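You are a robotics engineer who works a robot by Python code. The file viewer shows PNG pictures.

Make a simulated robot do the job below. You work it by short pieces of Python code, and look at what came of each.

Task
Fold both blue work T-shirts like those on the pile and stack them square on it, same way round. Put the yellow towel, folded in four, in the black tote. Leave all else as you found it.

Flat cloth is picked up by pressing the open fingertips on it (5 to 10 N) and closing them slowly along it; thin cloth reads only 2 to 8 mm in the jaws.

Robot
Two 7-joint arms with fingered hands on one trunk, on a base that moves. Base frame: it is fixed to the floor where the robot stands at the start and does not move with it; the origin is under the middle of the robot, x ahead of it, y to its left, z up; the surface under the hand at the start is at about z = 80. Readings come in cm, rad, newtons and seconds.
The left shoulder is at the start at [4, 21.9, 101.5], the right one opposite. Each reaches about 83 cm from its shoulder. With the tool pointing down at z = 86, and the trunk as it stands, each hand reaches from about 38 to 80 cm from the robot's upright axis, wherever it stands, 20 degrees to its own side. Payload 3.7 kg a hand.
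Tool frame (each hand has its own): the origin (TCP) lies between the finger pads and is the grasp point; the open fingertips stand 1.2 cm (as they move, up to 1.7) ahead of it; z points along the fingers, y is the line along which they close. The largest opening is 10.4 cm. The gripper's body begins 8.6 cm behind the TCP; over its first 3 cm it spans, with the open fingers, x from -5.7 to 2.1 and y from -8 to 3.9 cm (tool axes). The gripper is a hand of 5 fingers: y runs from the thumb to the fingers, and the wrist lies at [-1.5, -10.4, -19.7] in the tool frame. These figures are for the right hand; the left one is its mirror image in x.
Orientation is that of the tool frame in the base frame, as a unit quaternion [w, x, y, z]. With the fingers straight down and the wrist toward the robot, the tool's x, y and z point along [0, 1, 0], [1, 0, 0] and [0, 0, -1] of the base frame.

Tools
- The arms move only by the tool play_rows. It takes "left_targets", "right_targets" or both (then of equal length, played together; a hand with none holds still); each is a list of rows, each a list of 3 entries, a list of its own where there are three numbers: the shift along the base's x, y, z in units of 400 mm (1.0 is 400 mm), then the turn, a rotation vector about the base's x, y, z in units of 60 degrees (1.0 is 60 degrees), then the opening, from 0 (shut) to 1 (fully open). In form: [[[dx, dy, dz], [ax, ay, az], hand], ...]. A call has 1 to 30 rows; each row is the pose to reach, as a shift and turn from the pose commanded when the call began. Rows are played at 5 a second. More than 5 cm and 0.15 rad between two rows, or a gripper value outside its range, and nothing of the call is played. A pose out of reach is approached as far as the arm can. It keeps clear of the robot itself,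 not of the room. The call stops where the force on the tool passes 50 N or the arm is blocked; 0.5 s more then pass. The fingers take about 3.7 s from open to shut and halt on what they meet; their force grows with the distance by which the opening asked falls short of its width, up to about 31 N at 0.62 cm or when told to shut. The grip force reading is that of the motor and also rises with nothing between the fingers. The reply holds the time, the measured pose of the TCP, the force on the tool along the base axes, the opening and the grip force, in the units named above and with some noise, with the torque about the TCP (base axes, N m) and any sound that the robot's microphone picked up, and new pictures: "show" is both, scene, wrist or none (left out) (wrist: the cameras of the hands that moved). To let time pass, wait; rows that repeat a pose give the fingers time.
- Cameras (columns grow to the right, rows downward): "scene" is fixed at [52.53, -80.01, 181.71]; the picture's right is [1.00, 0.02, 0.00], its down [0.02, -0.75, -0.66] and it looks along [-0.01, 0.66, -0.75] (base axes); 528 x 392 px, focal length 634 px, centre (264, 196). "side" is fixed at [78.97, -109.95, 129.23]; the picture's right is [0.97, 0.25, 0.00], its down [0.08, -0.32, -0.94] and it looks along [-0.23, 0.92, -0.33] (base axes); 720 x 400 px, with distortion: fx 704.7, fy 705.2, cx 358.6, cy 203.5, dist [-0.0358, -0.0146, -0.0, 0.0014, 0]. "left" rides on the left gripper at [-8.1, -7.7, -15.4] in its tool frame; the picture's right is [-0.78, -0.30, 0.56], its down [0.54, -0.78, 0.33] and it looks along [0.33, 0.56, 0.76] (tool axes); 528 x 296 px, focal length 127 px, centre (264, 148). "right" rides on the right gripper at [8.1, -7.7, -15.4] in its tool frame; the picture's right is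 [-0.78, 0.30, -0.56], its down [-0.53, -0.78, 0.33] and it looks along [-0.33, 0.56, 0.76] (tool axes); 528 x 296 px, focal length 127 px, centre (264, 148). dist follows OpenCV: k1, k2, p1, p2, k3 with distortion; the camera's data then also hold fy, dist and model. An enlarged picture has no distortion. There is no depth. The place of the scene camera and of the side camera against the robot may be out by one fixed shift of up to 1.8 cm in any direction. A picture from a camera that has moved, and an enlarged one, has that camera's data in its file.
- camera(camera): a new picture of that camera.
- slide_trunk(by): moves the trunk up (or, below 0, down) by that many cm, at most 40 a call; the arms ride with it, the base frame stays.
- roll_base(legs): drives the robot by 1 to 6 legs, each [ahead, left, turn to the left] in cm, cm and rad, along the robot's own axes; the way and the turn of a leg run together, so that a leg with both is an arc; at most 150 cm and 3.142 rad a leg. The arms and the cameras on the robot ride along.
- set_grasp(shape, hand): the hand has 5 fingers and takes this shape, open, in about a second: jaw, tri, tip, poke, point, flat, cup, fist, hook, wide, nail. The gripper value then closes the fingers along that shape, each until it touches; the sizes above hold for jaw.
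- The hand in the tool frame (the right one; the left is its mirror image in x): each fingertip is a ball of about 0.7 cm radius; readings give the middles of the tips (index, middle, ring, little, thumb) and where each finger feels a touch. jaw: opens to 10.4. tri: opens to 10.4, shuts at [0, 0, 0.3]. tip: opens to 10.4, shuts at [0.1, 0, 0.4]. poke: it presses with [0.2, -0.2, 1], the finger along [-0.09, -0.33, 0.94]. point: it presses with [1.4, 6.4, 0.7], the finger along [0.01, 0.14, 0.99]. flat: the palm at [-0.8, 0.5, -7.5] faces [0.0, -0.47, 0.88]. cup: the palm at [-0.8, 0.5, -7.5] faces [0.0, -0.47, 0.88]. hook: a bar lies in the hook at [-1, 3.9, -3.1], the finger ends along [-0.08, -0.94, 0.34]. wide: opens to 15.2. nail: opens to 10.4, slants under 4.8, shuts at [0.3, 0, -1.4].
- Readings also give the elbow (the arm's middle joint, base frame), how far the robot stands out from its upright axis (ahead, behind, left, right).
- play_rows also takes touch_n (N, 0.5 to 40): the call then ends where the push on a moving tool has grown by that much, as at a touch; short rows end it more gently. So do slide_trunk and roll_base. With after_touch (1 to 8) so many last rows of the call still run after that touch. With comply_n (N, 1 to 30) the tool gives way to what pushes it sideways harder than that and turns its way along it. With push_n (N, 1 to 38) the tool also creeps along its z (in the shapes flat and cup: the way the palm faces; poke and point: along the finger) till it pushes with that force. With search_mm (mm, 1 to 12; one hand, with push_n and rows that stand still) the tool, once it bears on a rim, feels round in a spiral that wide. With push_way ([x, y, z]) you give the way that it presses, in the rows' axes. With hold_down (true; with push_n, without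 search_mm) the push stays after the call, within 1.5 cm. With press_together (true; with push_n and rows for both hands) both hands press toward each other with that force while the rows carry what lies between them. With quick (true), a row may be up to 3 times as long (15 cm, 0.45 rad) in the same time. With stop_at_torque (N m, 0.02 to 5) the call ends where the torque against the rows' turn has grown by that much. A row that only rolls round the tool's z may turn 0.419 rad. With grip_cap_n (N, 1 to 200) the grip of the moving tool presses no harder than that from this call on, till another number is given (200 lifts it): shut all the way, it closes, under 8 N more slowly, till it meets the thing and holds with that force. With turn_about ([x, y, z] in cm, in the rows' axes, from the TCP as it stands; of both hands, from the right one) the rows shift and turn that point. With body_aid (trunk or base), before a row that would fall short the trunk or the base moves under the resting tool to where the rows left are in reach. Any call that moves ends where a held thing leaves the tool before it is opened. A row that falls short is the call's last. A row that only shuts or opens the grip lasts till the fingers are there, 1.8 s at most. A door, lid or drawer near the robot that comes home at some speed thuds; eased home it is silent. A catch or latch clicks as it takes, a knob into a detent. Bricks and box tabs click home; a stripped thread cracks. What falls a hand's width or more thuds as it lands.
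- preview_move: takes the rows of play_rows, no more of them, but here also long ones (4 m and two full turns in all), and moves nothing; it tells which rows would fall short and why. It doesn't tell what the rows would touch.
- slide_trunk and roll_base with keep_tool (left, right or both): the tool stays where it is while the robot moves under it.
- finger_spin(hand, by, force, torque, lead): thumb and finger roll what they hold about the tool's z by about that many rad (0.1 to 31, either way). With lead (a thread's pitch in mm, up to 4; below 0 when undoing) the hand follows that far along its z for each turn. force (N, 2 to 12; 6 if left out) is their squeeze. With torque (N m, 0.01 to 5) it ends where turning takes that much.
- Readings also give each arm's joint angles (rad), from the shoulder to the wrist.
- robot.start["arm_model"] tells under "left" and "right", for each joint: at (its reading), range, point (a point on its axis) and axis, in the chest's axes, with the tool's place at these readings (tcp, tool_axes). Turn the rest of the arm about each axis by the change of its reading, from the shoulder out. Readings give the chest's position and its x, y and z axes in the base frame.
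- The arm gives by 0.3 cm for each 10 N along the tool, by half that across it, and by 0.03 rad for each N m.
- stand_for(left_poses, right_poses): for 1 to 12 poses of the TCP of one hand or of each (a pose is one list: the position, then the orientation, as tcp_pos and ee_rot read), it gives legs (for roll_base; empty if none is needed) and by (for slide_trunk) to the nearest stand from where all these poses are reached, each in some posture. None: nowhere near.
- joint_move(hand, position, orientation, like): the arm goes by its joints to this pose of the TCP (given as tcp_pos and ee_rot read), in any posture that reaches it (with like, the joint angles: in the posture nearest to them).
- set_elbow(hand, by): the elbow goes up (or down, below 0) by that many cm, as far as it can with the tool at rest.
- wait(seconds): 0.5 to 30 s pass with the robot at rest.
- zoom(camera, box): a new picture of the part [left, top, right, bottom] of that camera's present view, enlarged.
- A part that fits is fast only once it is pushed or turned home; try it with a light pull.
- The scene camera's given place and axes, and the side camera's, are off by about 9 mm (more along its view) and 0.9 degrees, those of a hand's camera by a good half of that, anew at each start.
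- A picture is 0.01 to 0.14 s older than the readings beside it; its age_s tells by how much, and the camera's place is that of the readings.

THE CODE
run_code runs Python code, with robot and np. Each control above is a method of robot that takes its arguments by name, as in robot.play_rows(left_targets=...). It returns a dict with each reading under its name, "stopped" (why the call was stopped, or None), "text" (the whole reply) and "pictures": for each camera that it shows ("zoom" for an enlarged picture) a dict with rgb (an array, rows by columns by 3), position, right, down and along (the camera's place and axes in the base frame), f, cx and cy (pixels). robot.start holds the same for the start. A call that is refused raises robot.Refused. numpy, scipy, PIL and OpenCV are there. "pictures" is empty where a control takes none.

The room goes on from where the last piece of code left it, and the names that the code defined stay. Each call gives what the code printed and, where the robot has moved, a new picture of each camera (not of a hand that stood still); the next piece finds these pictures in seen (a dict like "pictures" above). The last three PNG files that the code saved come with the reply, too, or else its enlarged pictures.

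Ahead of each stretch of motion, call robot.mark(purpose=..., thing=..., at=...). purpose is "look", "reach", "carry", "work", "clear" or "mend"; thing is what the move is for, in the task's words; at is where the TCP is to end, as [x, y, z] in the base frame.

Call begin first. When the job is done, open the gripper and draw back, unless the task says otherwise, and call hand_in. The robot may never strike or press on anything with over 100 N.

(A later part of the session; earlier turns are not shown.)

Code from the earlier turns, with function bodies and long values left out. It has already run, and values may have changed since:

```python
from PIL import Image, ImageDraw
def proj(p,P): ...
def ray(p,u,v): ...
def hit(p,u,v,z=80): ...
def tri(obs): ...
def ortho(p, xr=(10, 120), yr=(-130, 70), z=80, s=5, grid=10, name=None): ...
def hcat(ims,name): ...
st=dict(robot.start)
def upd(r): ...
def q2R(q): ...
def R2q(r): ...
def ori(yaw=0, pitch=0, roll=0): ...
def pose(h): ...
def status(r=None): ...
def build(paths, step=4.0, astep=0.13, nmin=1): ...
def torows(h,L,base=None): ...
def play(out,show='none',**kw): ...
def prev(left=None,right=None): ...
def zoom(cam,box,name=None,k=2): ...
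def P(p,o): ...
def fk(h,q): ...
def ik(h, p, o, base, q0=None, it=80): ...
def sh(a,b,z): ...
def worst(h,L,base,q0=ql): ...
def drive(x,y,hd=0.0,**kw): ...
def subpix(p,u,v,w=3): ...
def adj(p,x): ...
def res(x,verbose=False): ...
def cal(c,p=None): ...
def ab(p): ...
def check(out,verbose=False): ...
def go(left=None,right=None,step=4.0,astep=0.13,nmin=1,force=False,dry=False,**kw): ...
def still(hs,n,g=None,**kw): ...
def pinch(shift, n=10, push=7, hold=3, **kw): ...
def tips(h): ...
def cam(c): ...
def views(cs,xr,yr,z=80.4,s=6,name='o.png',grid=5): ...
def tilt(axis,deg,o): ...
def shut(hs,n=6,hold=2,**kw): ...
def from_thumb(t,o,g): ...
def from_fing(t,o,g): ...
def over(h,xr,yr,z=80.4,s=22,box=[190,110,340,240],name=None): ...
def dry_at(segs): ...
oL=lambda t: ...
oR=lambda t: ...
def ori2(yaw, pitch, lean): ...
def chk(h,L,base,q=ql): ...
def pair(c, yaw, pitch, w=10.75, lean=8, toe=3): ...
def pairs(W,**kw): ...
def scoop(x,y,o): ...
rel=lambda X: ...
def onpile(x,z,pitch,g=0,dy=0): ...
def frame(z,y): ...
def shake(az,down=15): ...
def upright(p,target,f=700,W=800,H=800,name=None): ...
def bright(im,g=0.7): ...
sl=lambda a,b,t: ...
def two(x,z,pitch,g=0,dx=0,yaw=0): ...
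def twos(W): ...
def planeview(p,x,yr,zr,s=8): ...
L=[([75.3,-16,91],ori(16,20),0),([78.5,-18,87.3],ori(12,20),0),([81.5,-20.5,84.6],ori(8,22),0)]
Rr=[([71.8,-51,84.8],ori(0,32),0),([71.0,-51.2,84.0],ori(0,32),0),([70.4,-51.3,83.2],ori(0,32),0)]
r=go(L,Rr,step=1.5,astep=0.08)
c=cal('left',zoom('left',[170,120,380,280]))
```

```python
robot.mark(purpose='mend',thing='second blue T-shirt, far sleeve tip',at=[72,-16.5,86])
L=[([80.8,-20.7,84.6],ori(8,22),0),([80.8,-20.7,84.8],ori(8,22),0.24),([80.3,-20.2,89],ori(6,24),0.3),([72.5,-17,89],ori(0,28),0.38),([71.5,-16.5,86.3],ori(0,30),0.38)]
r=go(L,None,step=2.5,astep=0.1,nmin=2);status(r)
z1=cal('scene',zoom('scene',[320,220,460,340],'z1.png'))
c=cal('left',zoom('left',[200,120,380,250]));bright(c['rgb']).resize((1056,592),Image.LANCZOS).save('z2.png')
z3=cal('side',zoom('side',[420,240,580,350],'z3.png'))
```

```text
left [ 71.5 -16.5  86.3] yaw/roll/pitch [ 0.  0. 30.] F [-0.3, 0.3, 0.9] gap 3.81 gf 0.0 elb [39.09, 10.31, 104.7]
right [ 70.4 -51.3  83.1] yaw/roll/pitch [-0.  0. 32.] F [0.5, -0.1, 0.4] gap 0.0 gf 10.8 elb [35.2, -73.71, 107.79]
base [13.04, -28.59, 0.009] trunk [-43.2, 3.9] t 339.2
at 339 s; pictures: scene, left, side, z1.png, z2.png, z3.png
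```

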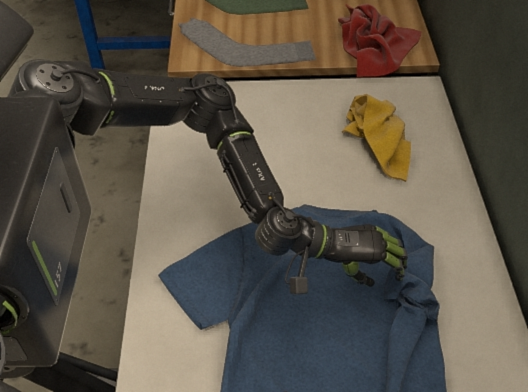

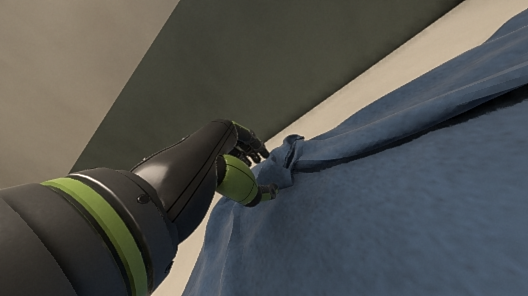

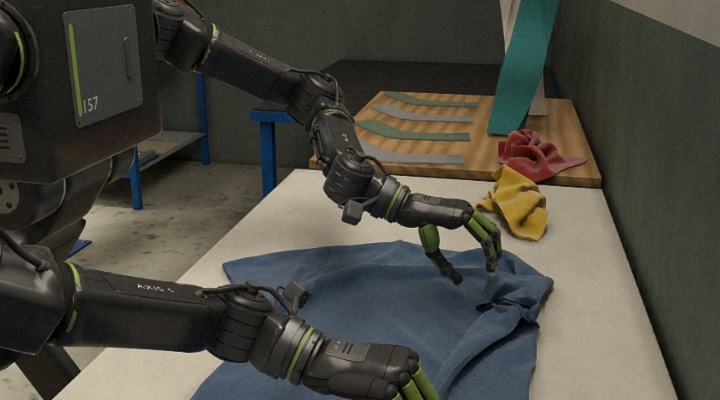

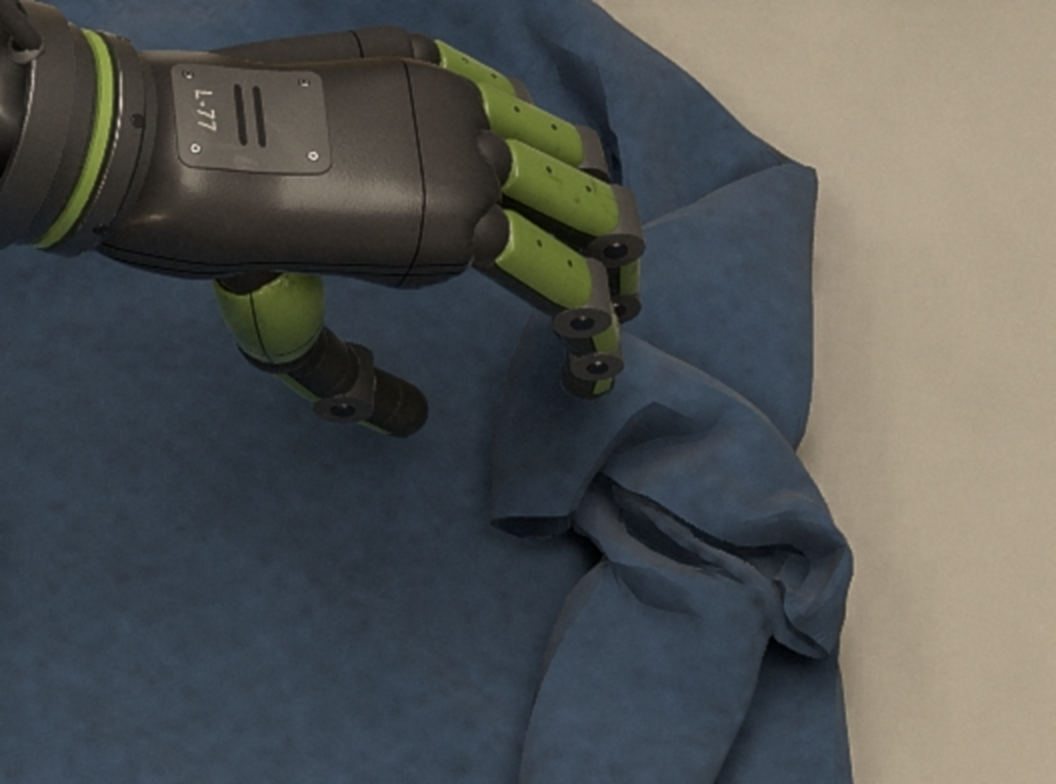

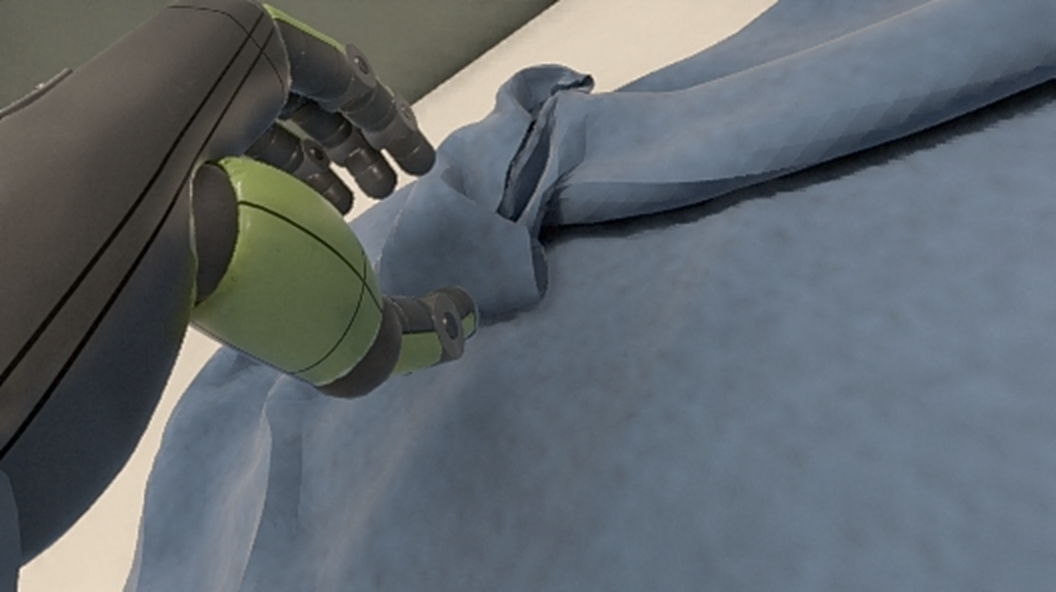

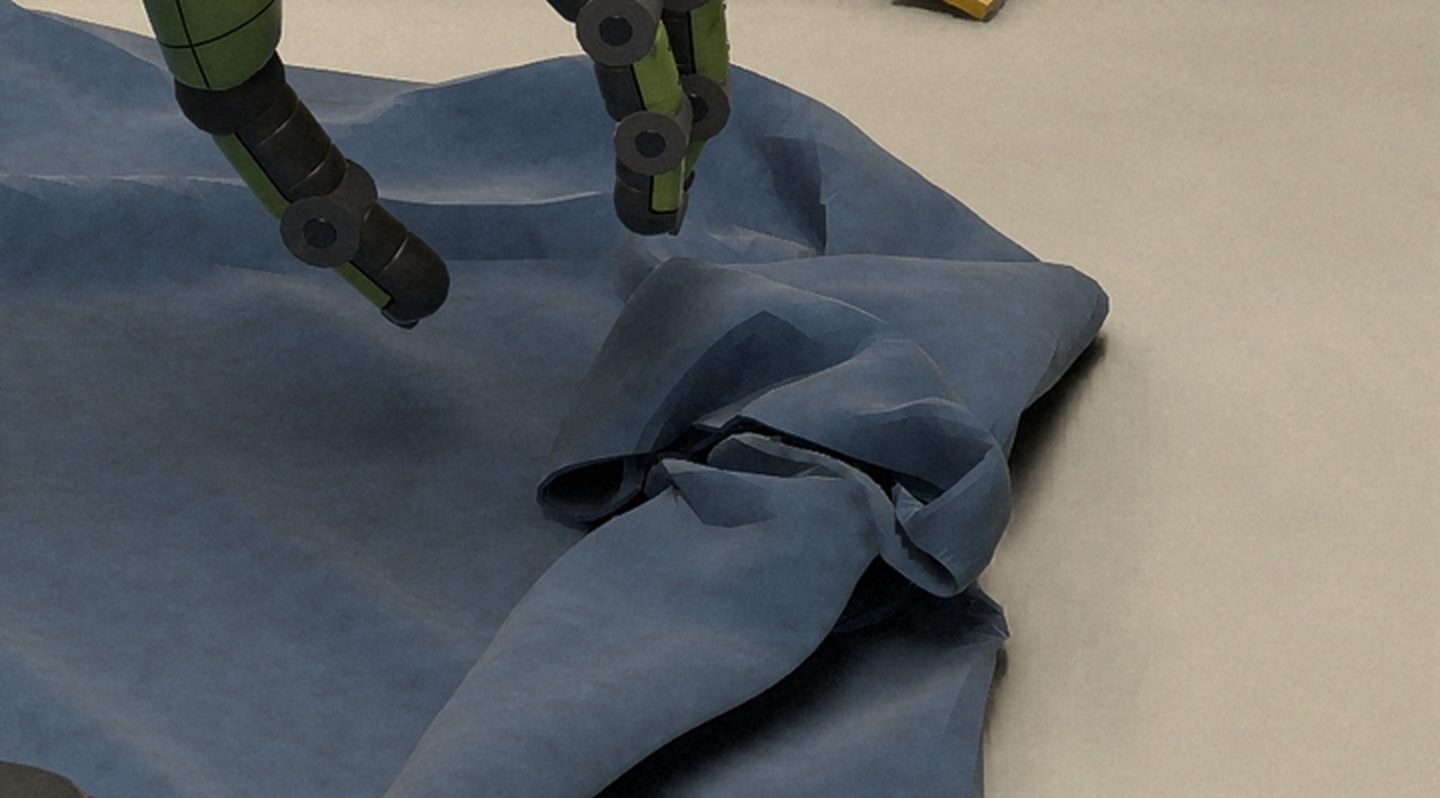

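```python
print(tri([(z1,493/2,520/2),(z3,540/2,492/2),(c,543/2,297/2)]))
print('loop inner end',tri([(z1,572/2,518/2),(z3,648/2,458/2),(c,531/2,238/2)]))
print('top edge bend',tri([(z1,535/2,310/2),(z3,665/2,260/2)]))
print([np.round(hit(z1,u/2,v/2,81.8),1) for u,v in((493,520),(493,450),(505,380),(535,310),(572,518),(600,475))])
```

```text
(array([ 72.6325895 , -17.52984108,  81.07153577]), [0.126174362846635, 0.18131455942768288, 0.26069013617197856])
loop inner end (array([ 74.65765124, -18.00605615,  82.16480136]), [0.05416046958075972, 0.37067617088311383, 0.3506763410588631])
top edge bend (array([ 74.3291704 , -12.03828639,  83.95453094]), [0.3217890039359915, 0.321789003935962])
[array([ 72.5, -17.8,  81.8]), array([ 72.7, -15.5,  81.8]), array([ 73.3, -13.1,  81.8]), array([ 74.5, -10.7,  81.8]), array([ 74.7, -17.8,  81.8]), array([ 75.7, -16.3,  81.8])]
at 339 s; pictures: none, as the robot has not moved
```

```python
gl=ori(0,30)
L=[(from_thumb([70.8,-16.3,81.5],gl,0.36),gl,0.36),(from_thumb([71.8,-16.3,81.25],gl,0.32),gl,0.32),(from_thumb([73.2,-16.3,81.25],gl,0.26),gl,0.26),(from_thumb([73.6,-16.3,81.3],gl,0.08),gl,0.08),(from_thumb([73.6,-16.3,81.3],gl,0.04),gl,0),(from_thumb([73.6,-16.3,81.3],gl,0.04),gl,0)]
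r=go(L,None,step=1.2,nmin=2,grip_cap_n=11);status(r);print(st['left_fingertips'])
robot.mark(purpose='work',thing='second blue T-shirt, fold far sleeve in',at=[59.5,-11.5,83.3])
r=go([([72,-15,86.5],gl,0),([68,-13.5,89.5],ori(5,30),0)],None,step=1.5);status(r)
z1=cal('scene',zoom('scene',[290,190,460,350],'z1.png'))
c=cal('left',zoom('left',[200,110,420,260]));bright(c['rgb']).resize((1056,592),Image.LANCZOS).save('z2.png')
z3=cal('side',zoom('side',[400,230,580,360],'z3.png'))
```

```text
left [ 74.3 -16.3  82.1] yaw/roll/pitch [ 0.  0. 30.] F [-0.2, 0.5, 1.1] gap 1.29 gf 11.6 elb [39.5, 8.31, 103.2]
right [ 70.4 -51.3  83.1] yaw/roll/pitch [-0.  0. 32.] F [0.7, 0.2, 0.5] gap 0.0 gf 10.9 elb [35.2, -73.71, 107.79]
base [13.04, -28.59, 0.009] trunk [-43.2, 3.9] t 341.9
[[-0.43, 1.0, 0.36], [1.06, 1.2, 0.32], [2.85, 1.0, 0.06], [4.34, 1.11, -1.14], [-0.15, -0.43, 0.05]]
left [ 68.  -13.4  89.5] yaw/roll/pitch [ 5. -0. 30.] F [-0.4, 0.4, 0.1] gap 0.59 gf 10.5 elb [37.51, 13.32, 106.1]
right [ 70.4 -51.3  83.1] yaw/roll/pitch [-0.  0. 32.] F [0.8, 0.1, 0.5] gap 0.0 gf 11.0 elb [35.2, -73.71, 107.79]
base [13.04, -28.59, 0.009] trunk [-43.2, 3.9] t 344.2
at 345 s; pictures: scene, left, side, z1.png, z2.png, z3.png
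```

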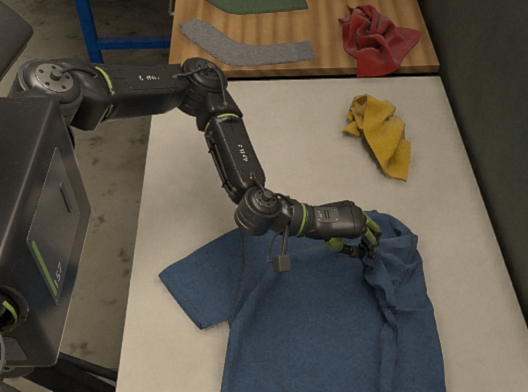

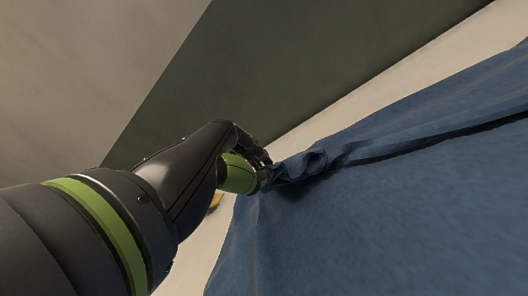

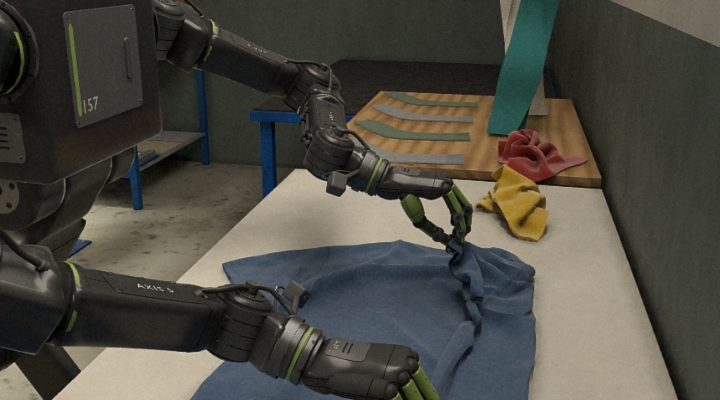

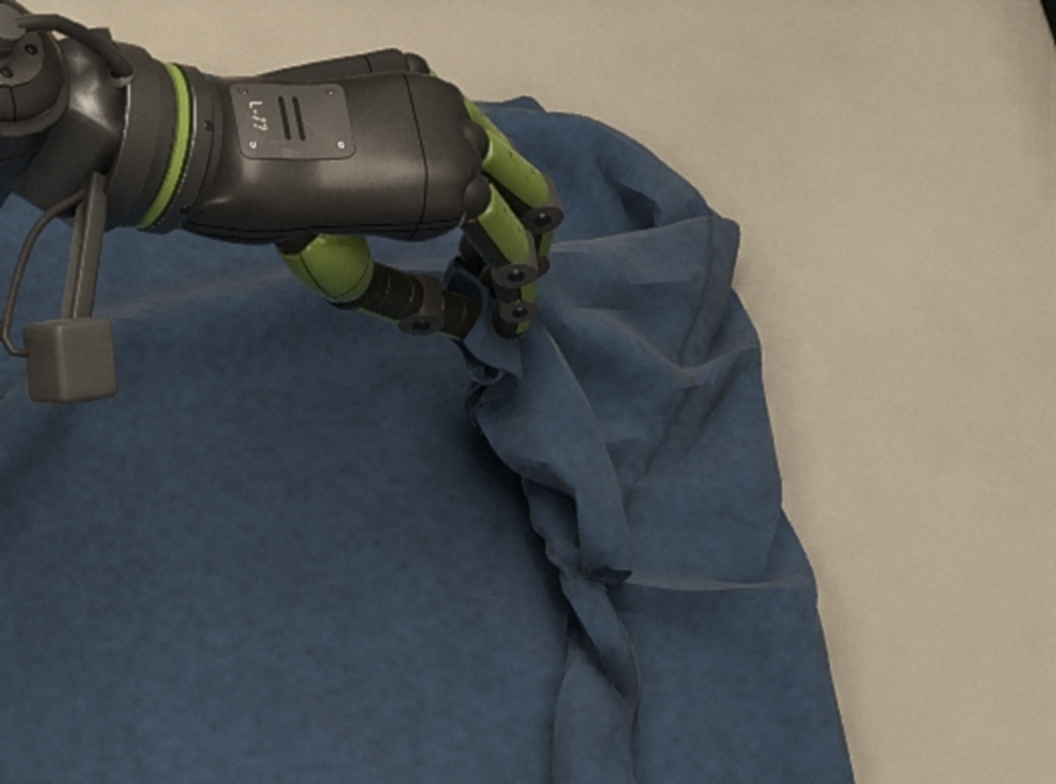

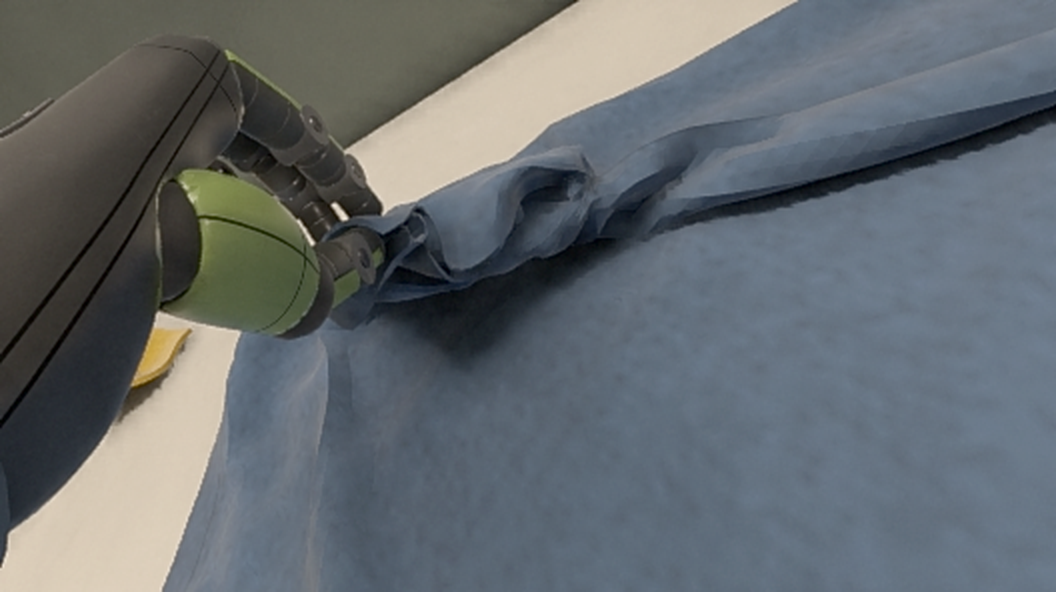

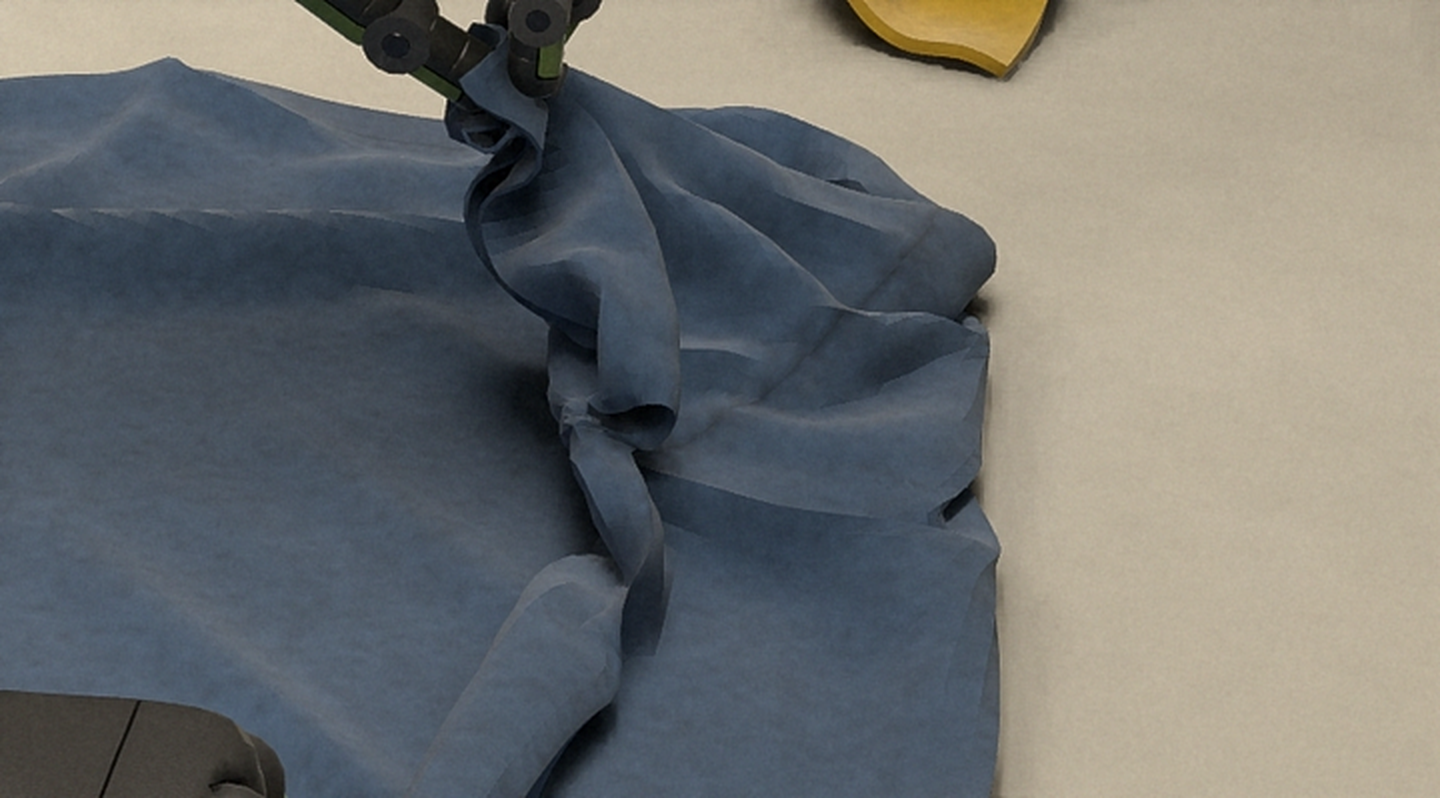

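```python
status()
r=go([([64.5,-11.5,89.3],ori(10,30),0),([61.5,-10,86.5],ori(16,32),0)],None,step=1.3,astep=0.08);status(r)
z1=cal('scene',zoom('scene',[270,190,460,370],'z1.png'))
c=cal('left',zoom('left',[200,100,440,260]));bright(c['rgb']).resize((1056,592),Image.LANCZOS).save('z2.png')
z3=cal('side',zoom('side',[380,230,580,370],'z3.png'))
```

```text
left [ 68.  -13.4  89.5] yaw/roll/pitch [ 5. -0. 30.] F [-0.4, 0.4, 0.1] gap 0.59 gf 10.5 elb [37.51, 13.32, 106.1]
right [ 70.4 -51.3  83.1] yaw/roll/pitch [-0.  0. 32.] F [0.8, 0.1, 0.5] gap 0.0 gf 11.0 elb [35.2, -73.71, 107.79]
base [13.04, -28.59, 0.009] trunk [-43.2, 3.9] t 344.2
left [ 61.5 -10.1  86.5] yaw/roll/pitch [16. -0. 32.] F [-0.3, 0.5, 0.7] gap 0.56 gf 11.3 elb [34.81, 13.91, 103.31]
right [ 70.3 -51.3  83.1] yaw/roll/pitch [-0.  0. 32.] F [0.7, -0.1, 0.0] gap 0.0 gf 10.3 elb [35.2, -73.71, 107.79]
base [13.04, -28.59, 0.009] trunk [-43.2, 3.9] t 346.9
at 347 s; pictures: scene, left, side, z1.png, z2.png, z3.png
```

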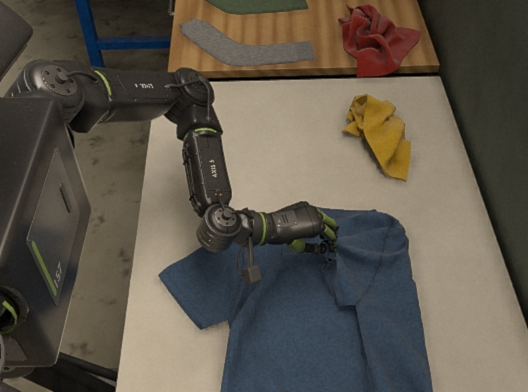

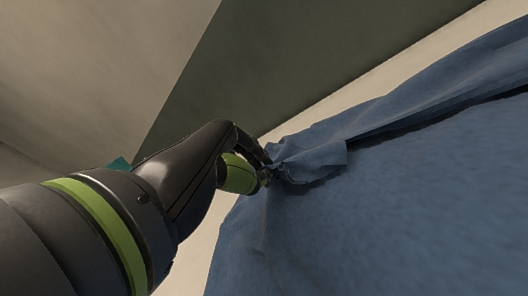

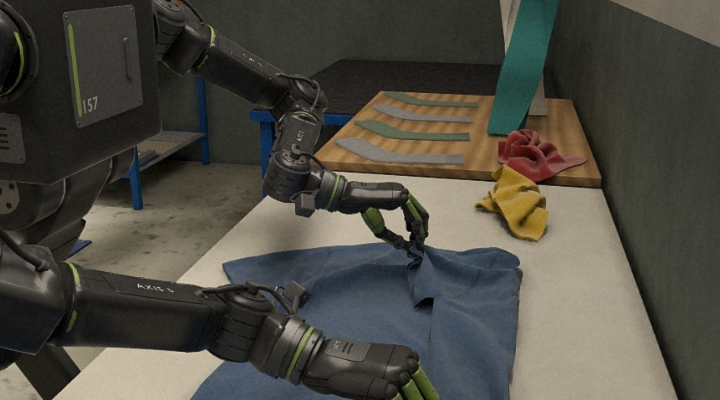

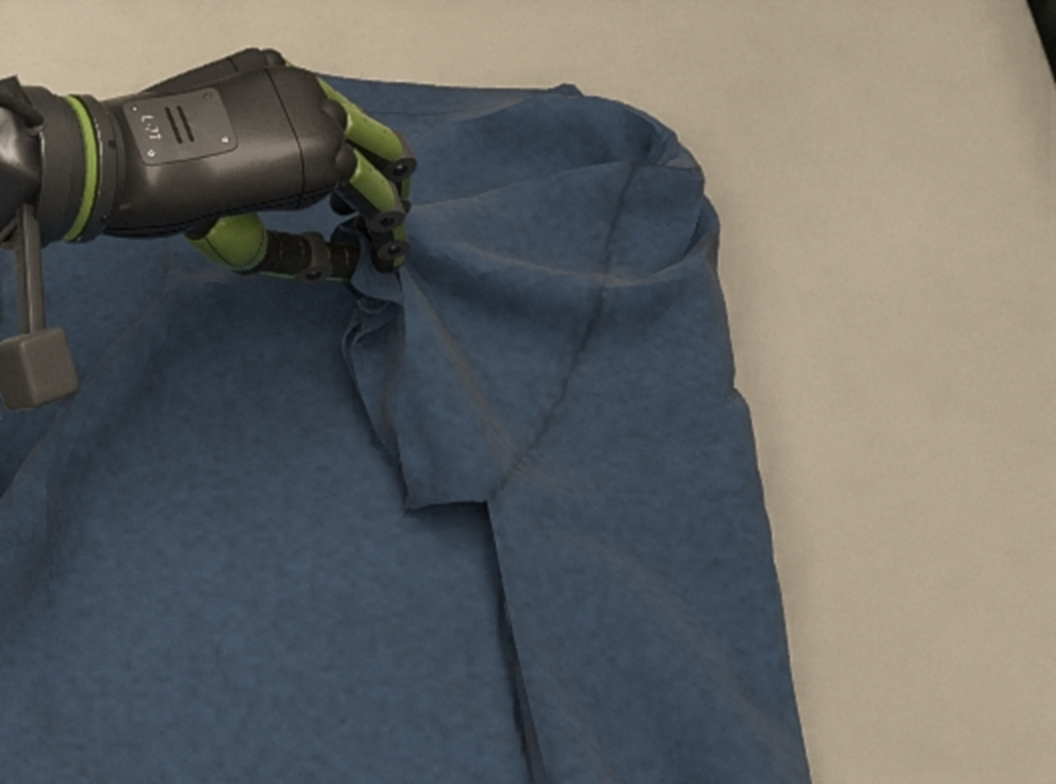

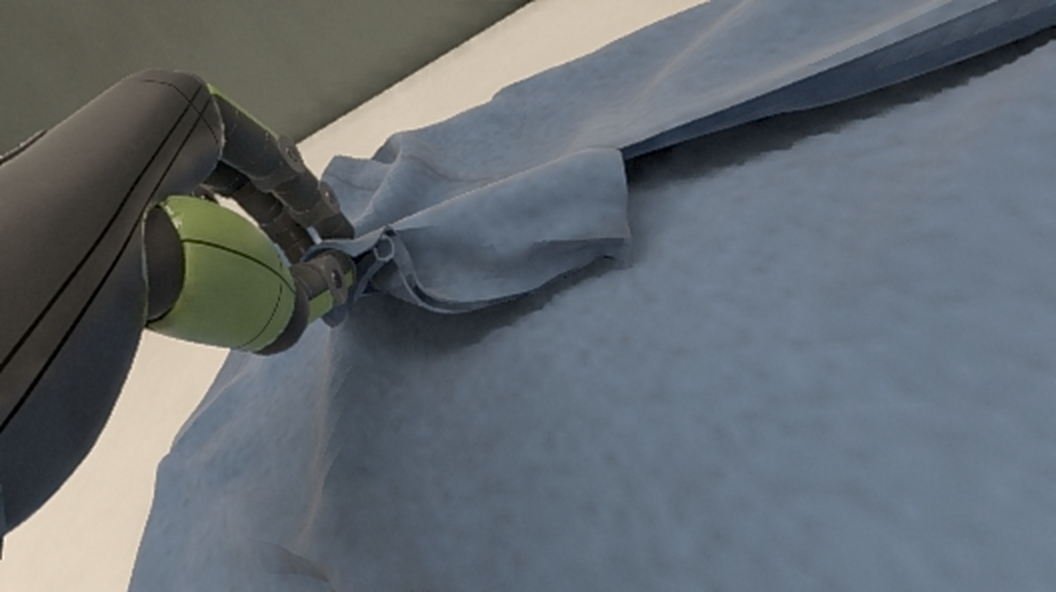

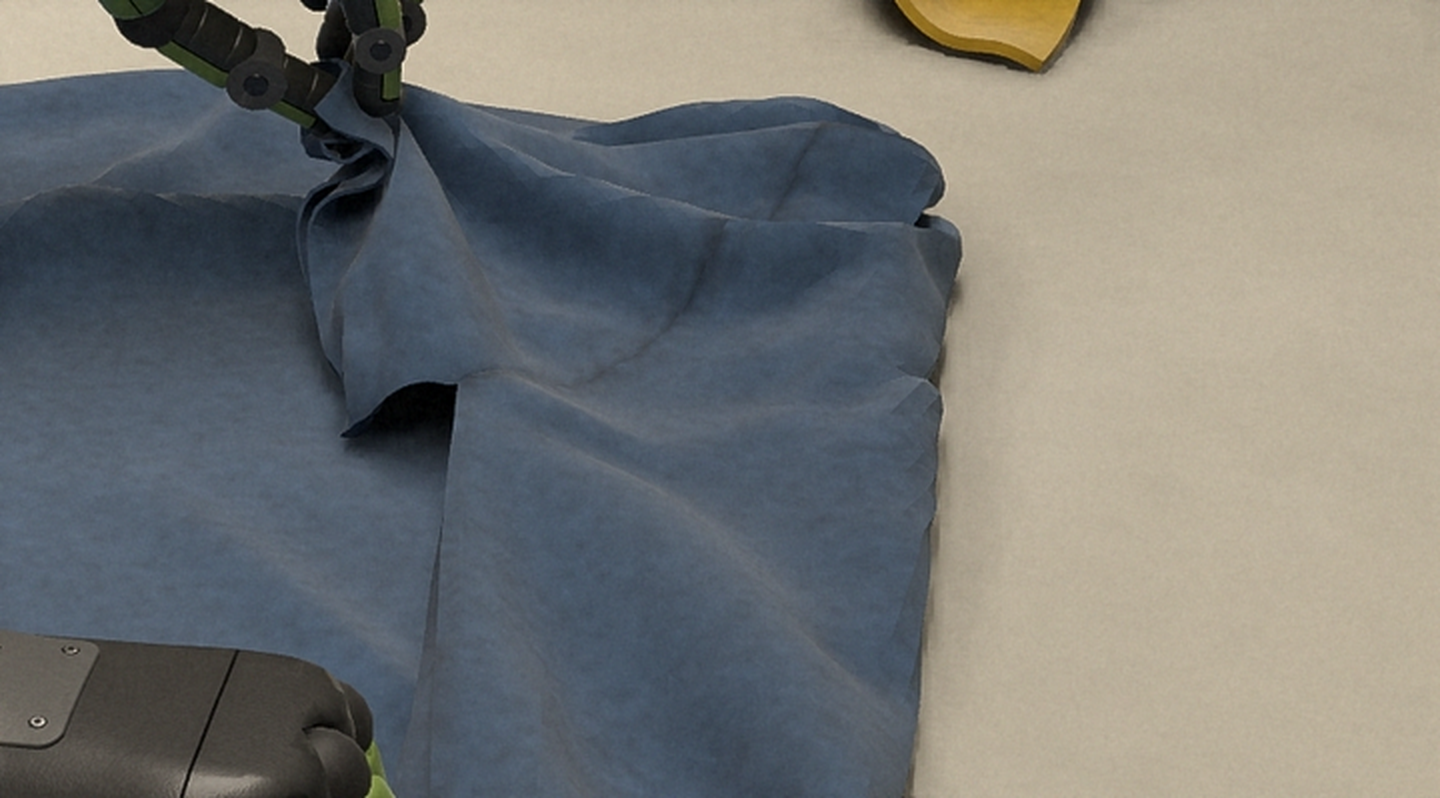

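```python
ps={c_:cam(c_) for c_ in('scene','side','right')}
zs=cal('scene',zoom('scene',[140,180,500,392]));zd=cal('side',zoom('side',[160,220,620,400]))
hcat([bright(np.array(ortho(zs,xr=(24,90),yr=(-66,10),z=81,s=9,grid=5))),bright(np.array(ortho(zd,xr=(35,90),yr=(-66,10),z=81,s=9,grid=5))),bright(np.array(ortho(ps['right'],xr=(55,90),yr=(-66,10),z=81.5,s=9,grid=5)))],'o.png')
```

```text
at 347 s; pictures: o.png
```

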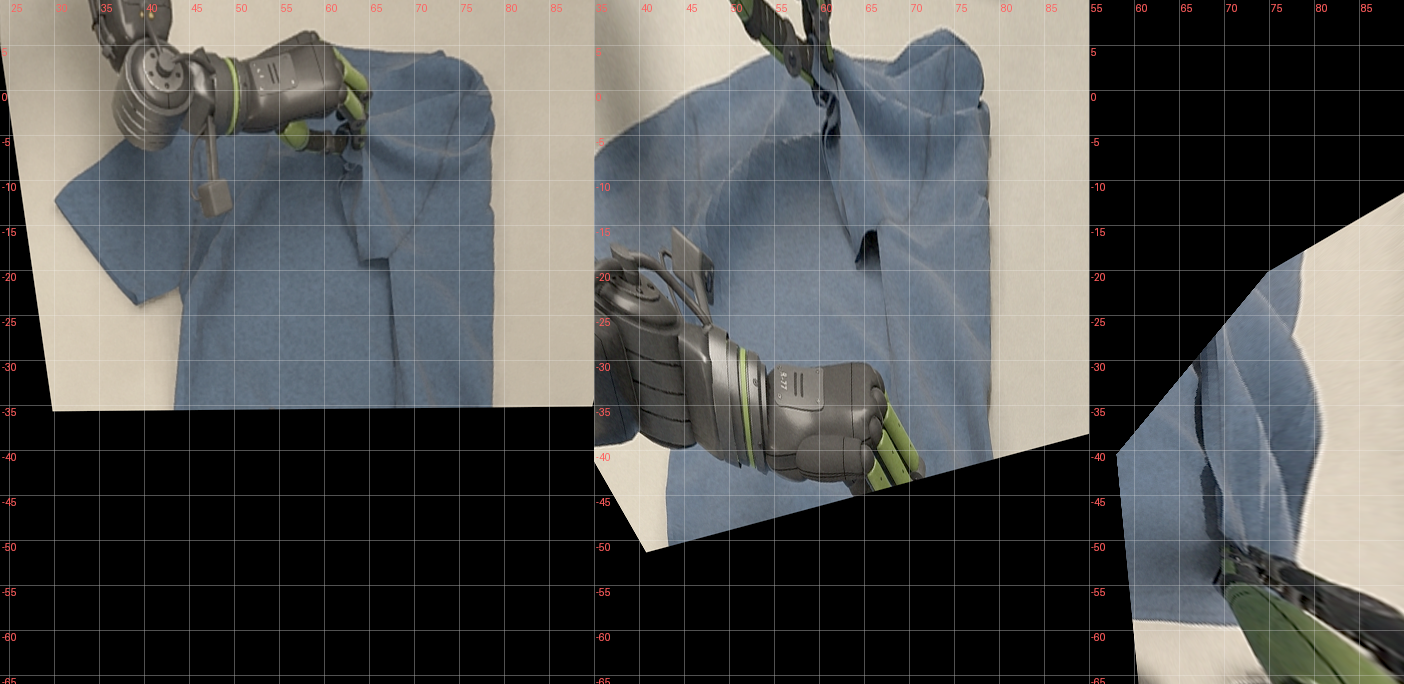

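```python
gl=ori(16,32);gr=ori(0,32)
r=go([([61.4,-10.6,83.6],gl,0)],None,step=1.2)
robot.mark(purpose='clear',thing='second blue T-shirt',at=[55,-11,92])
L=[([61.2,-10.6,83.6],gl,0.26),([57.8,-11.3,84.2],gl,0.3),([55.5,-11,88.5],ori(18,22),0.36),([52,-9.5,92],ori(24,8),0.4)]
Rr=[([70.2,-51.3,83.2],gr,0.22),([67,-51.3,83.9],gr,0.26),([64.5,-50.5,88.5],ori(0,22),0.36),([57,-48,92],ori(0,8),0.4)]
print(go(L,Rr,dry=True))
r=go(L,Rr,step=3,nmin=2);status(r)
for bx in (0,2,4,6):
    print(bx,end=' ')
    print(dry_at([((bx,-36,0.009),[([35,-15.2,81.3],ori(32,0)),([52,-15.2,98],ori(0,-12)),([67.5,-15.2,84],ori(-22,-22))],[([44.5,-55,81.3],ori(0,0)),([52,-55,89],ori(0,-12)),([59.5,-55,83.5],ori(0,-25))])]))
```

```text
every row is in reach
True
left [52.  -9.5 92. ] yaw/roll/pitch [24. -0.  8.] F [0.0, 0.1, -0.1] gap 4.09 gf 0.0 elb [34.8, 15.19, 105.11]
right [ 57. -48.  92.] yaw/roll/pitch [ 0. -0.  8.] F [0.0, -0.5, 0.5] gap 4.09 gf 0.2 elb [34.09, -76.8, 114.99]
base [13.04, -28.59, 0.009] trunk [-43.2, 3.9] t 350.6
0 left hand would fall short: row 3 (row 3: the arm is stretched; short by 2.5 cm and 0.052 rad; no clear posture reaches the last pose from here; it does with the base 10.0 cm ahead and 0.0 to the left; it does with the tool turned by [0.175, -0.471, -0.14] rad about the base axes; with body_aid the robot looks for a place from which the rows are in reach)
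False
2 left hand would fall short: row 3 (row 3: the arm is stretched; short by 0.6 cm and 0.017 rad; the last pose is in reach with the trunk moved by -5.0 cm; with body_aid the robot looks for a place from which the rows are in reach)
False
4 every row is in reach
True
6 every row is in reach
True
at 351 s; pictures: scene, right, left, side
```

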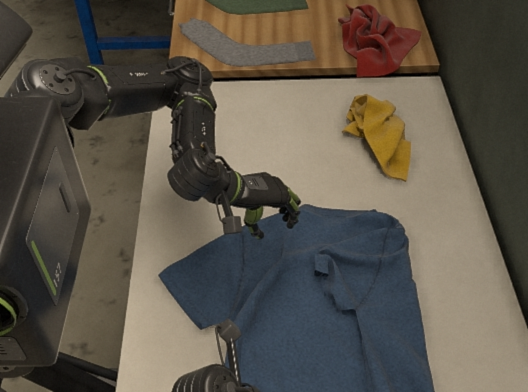

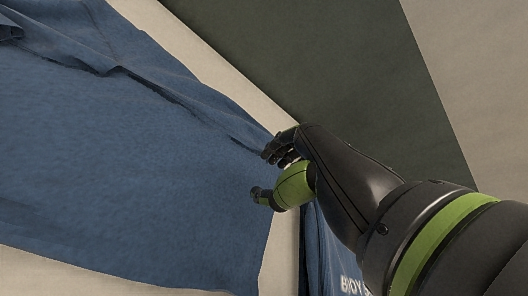

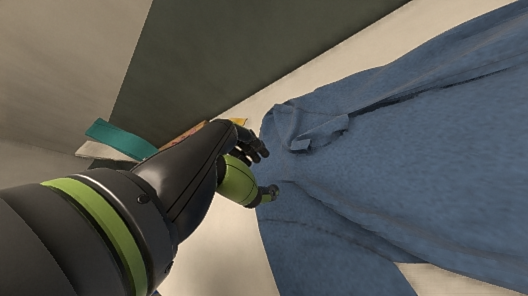

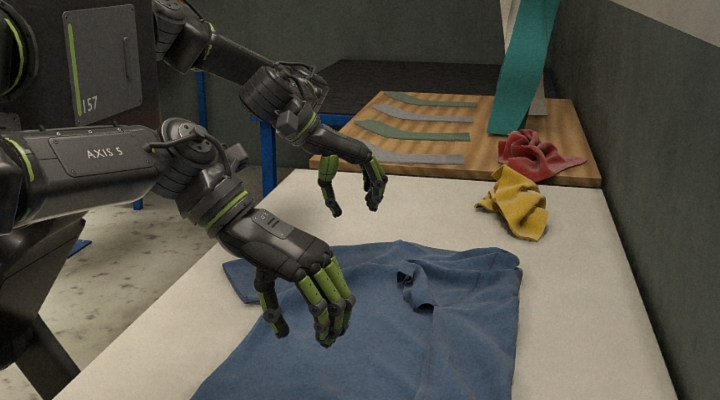

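```python
robot.mark(purpose='reach',thing='second blue T-shirt, near cuff and side edge',at=[35,-15,82])
r=drive(4,-35.5,0.009);status(r)
ps={c_:cam(c_) for c_ in('scene','left','right')}
zr=cal('right',zoom('right',[0,0,330,296]))
hcat([bright(np.array(ortho(ps['scene'],xr=(25,85),yr=(-70,10),z=80.5,s=9,grid=5))),bright(np.array(ortho(ps['right'],xr=(30,85),yr=(-70,10),z=80.5,s=9,grid=5))),bright(np.array(ortho(ps['left'],xr=(25,85),yr=(-70,10),z=80.5,s=9,grid=5)))],'o.png')
z3=cal('side',zoom('side',[330,220,560,400],'z3.png'))
```

```text
left [ 42.9 -16.4  92. ] yaw/roll/pitch [24. -0.  8.] F [0.1, 0.3, 0.2] gap 4.09 gf 0.0 elb [25.72, 8.2, 105.09]
right [ 47.9 -55.   92. ] yaw/roll/pitch [ 0. -0.  8.] F [0.5, -0.2, -0.1] gap 4.09 gf 0.1 elb [25.08, -83.69, 115.02]
base [3.79, -35.27, 0.011] trunk [-43.2, 3.9] t 352.4
at 352 s; pictures: scene, right, left, side, o.png, z3.png
```

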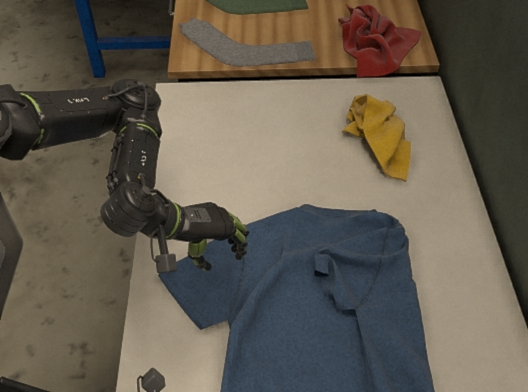

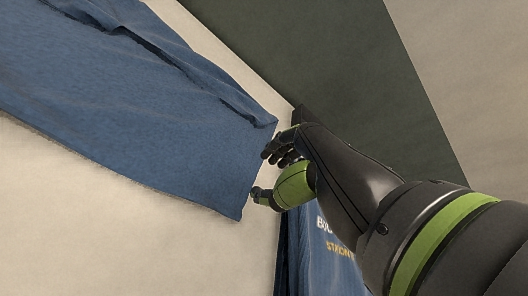

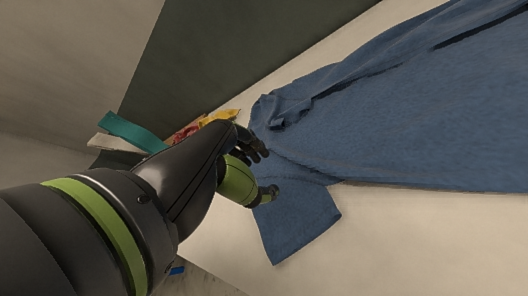

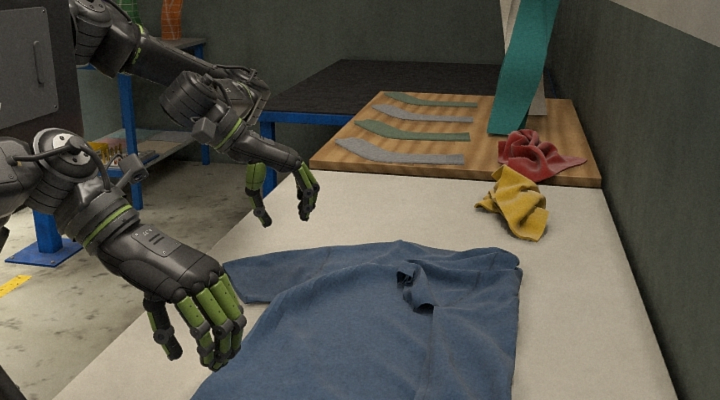

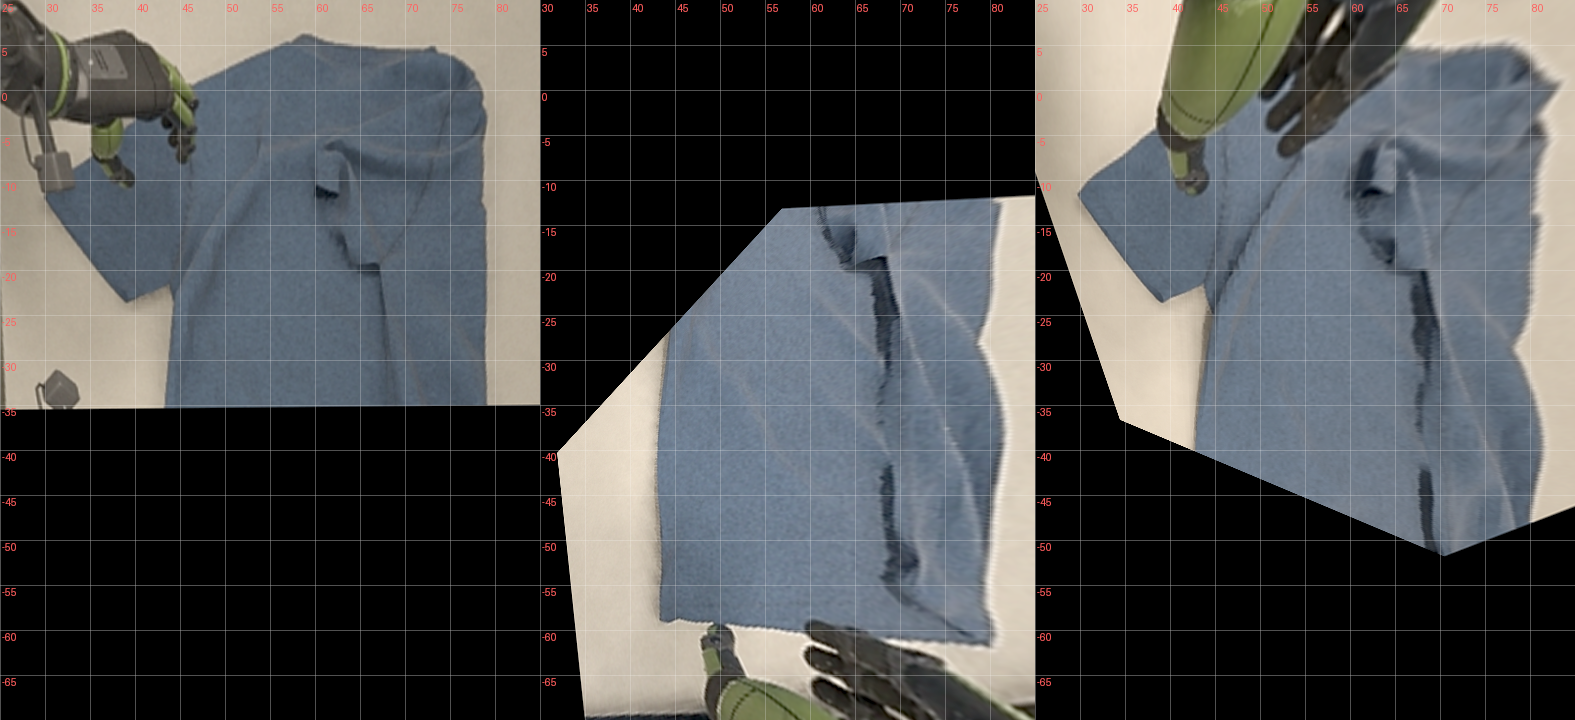

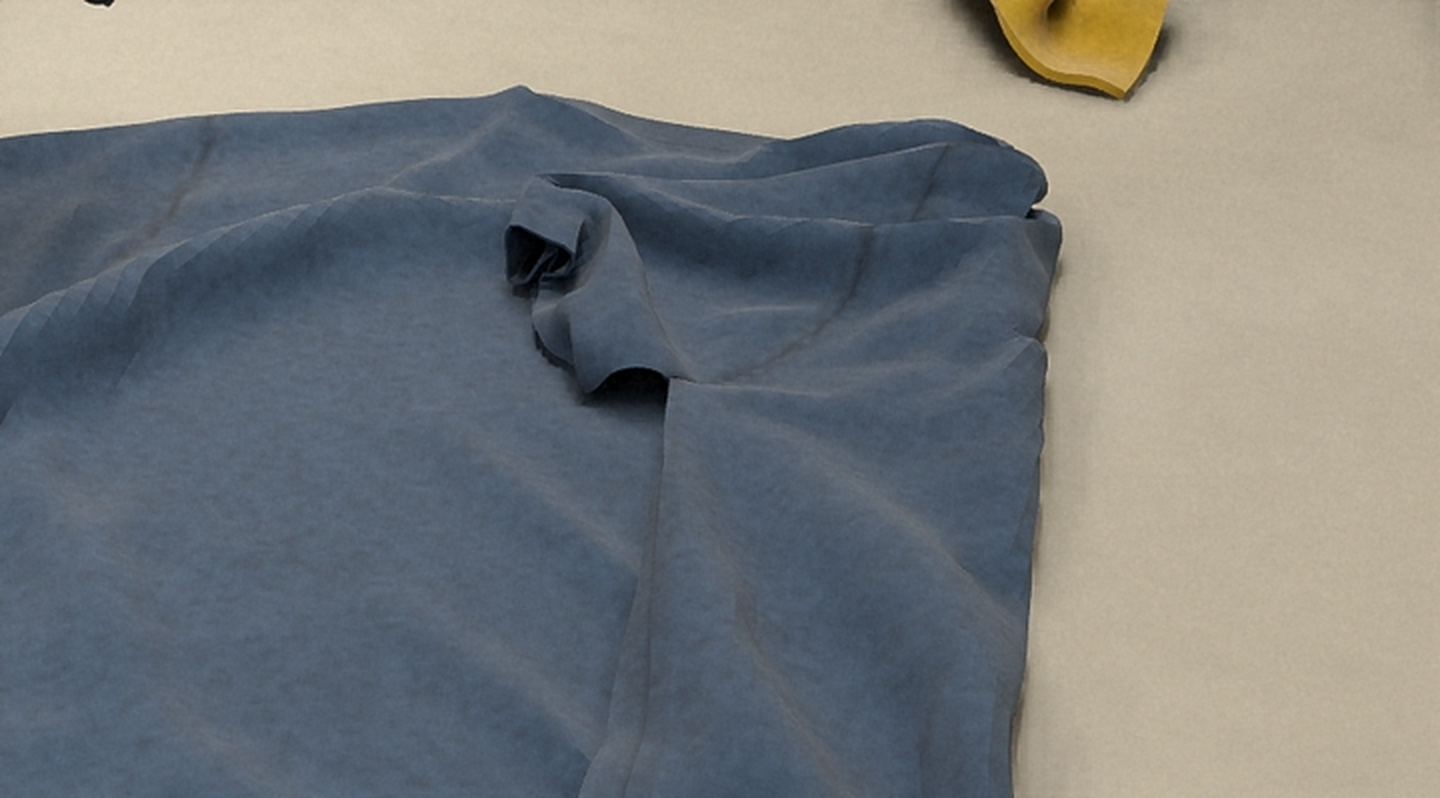

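```python
robot.mark(purpose='work',thing='second blue T-shirt, flatten the shoulders',at=[64,3.3,81.4])
L=[([54,-5,91],ori(10,4),0.7),([63.5,0.8,87],ori(0,0),0.85),([63.5,0.8,82.3],ori(0,0),0.85)]
Rr=[([47.2,-54.3,88],ori(0,4),0.36),([46.5,-54,85],ori(0,0),0.34),([46.5,-54,82.3],ori(0,0),0.34)]
print(go(L,Rr,dry=True))
r=go(L,Rr,step=3.5,nmin=2);status(r)
hcat([over('right',(38,54),(-62,-46),s=30),over('left',(52,76),(-8,8),s=30)],'o.png')
z3=cal('side',zoom('side',[330,200,560,330],'z3.png'))
```

```text
every row is in reach
True
left [63.6  0.8 82.3] yaw/roll/pitch [-0. -0. -0.] F [0.1, 0.2, -0.2] gap 8.86 gf 0.2 elb [25.28, 10.3, 108.2]
right [ 46.6 -54.   82.4] yaw/roll/pitch [ 0. -0. -0.] F [0.6, -0.5, 0.4] gap 3.6 gf 0.1 elb [26.49, -81.81, 111.43]
base [3.8, -35.26, 0.011] trunk [-43.2, 3.9] t 355.7
at 356 s; pictures: scene, right, left, side, o.png, z3.png
```

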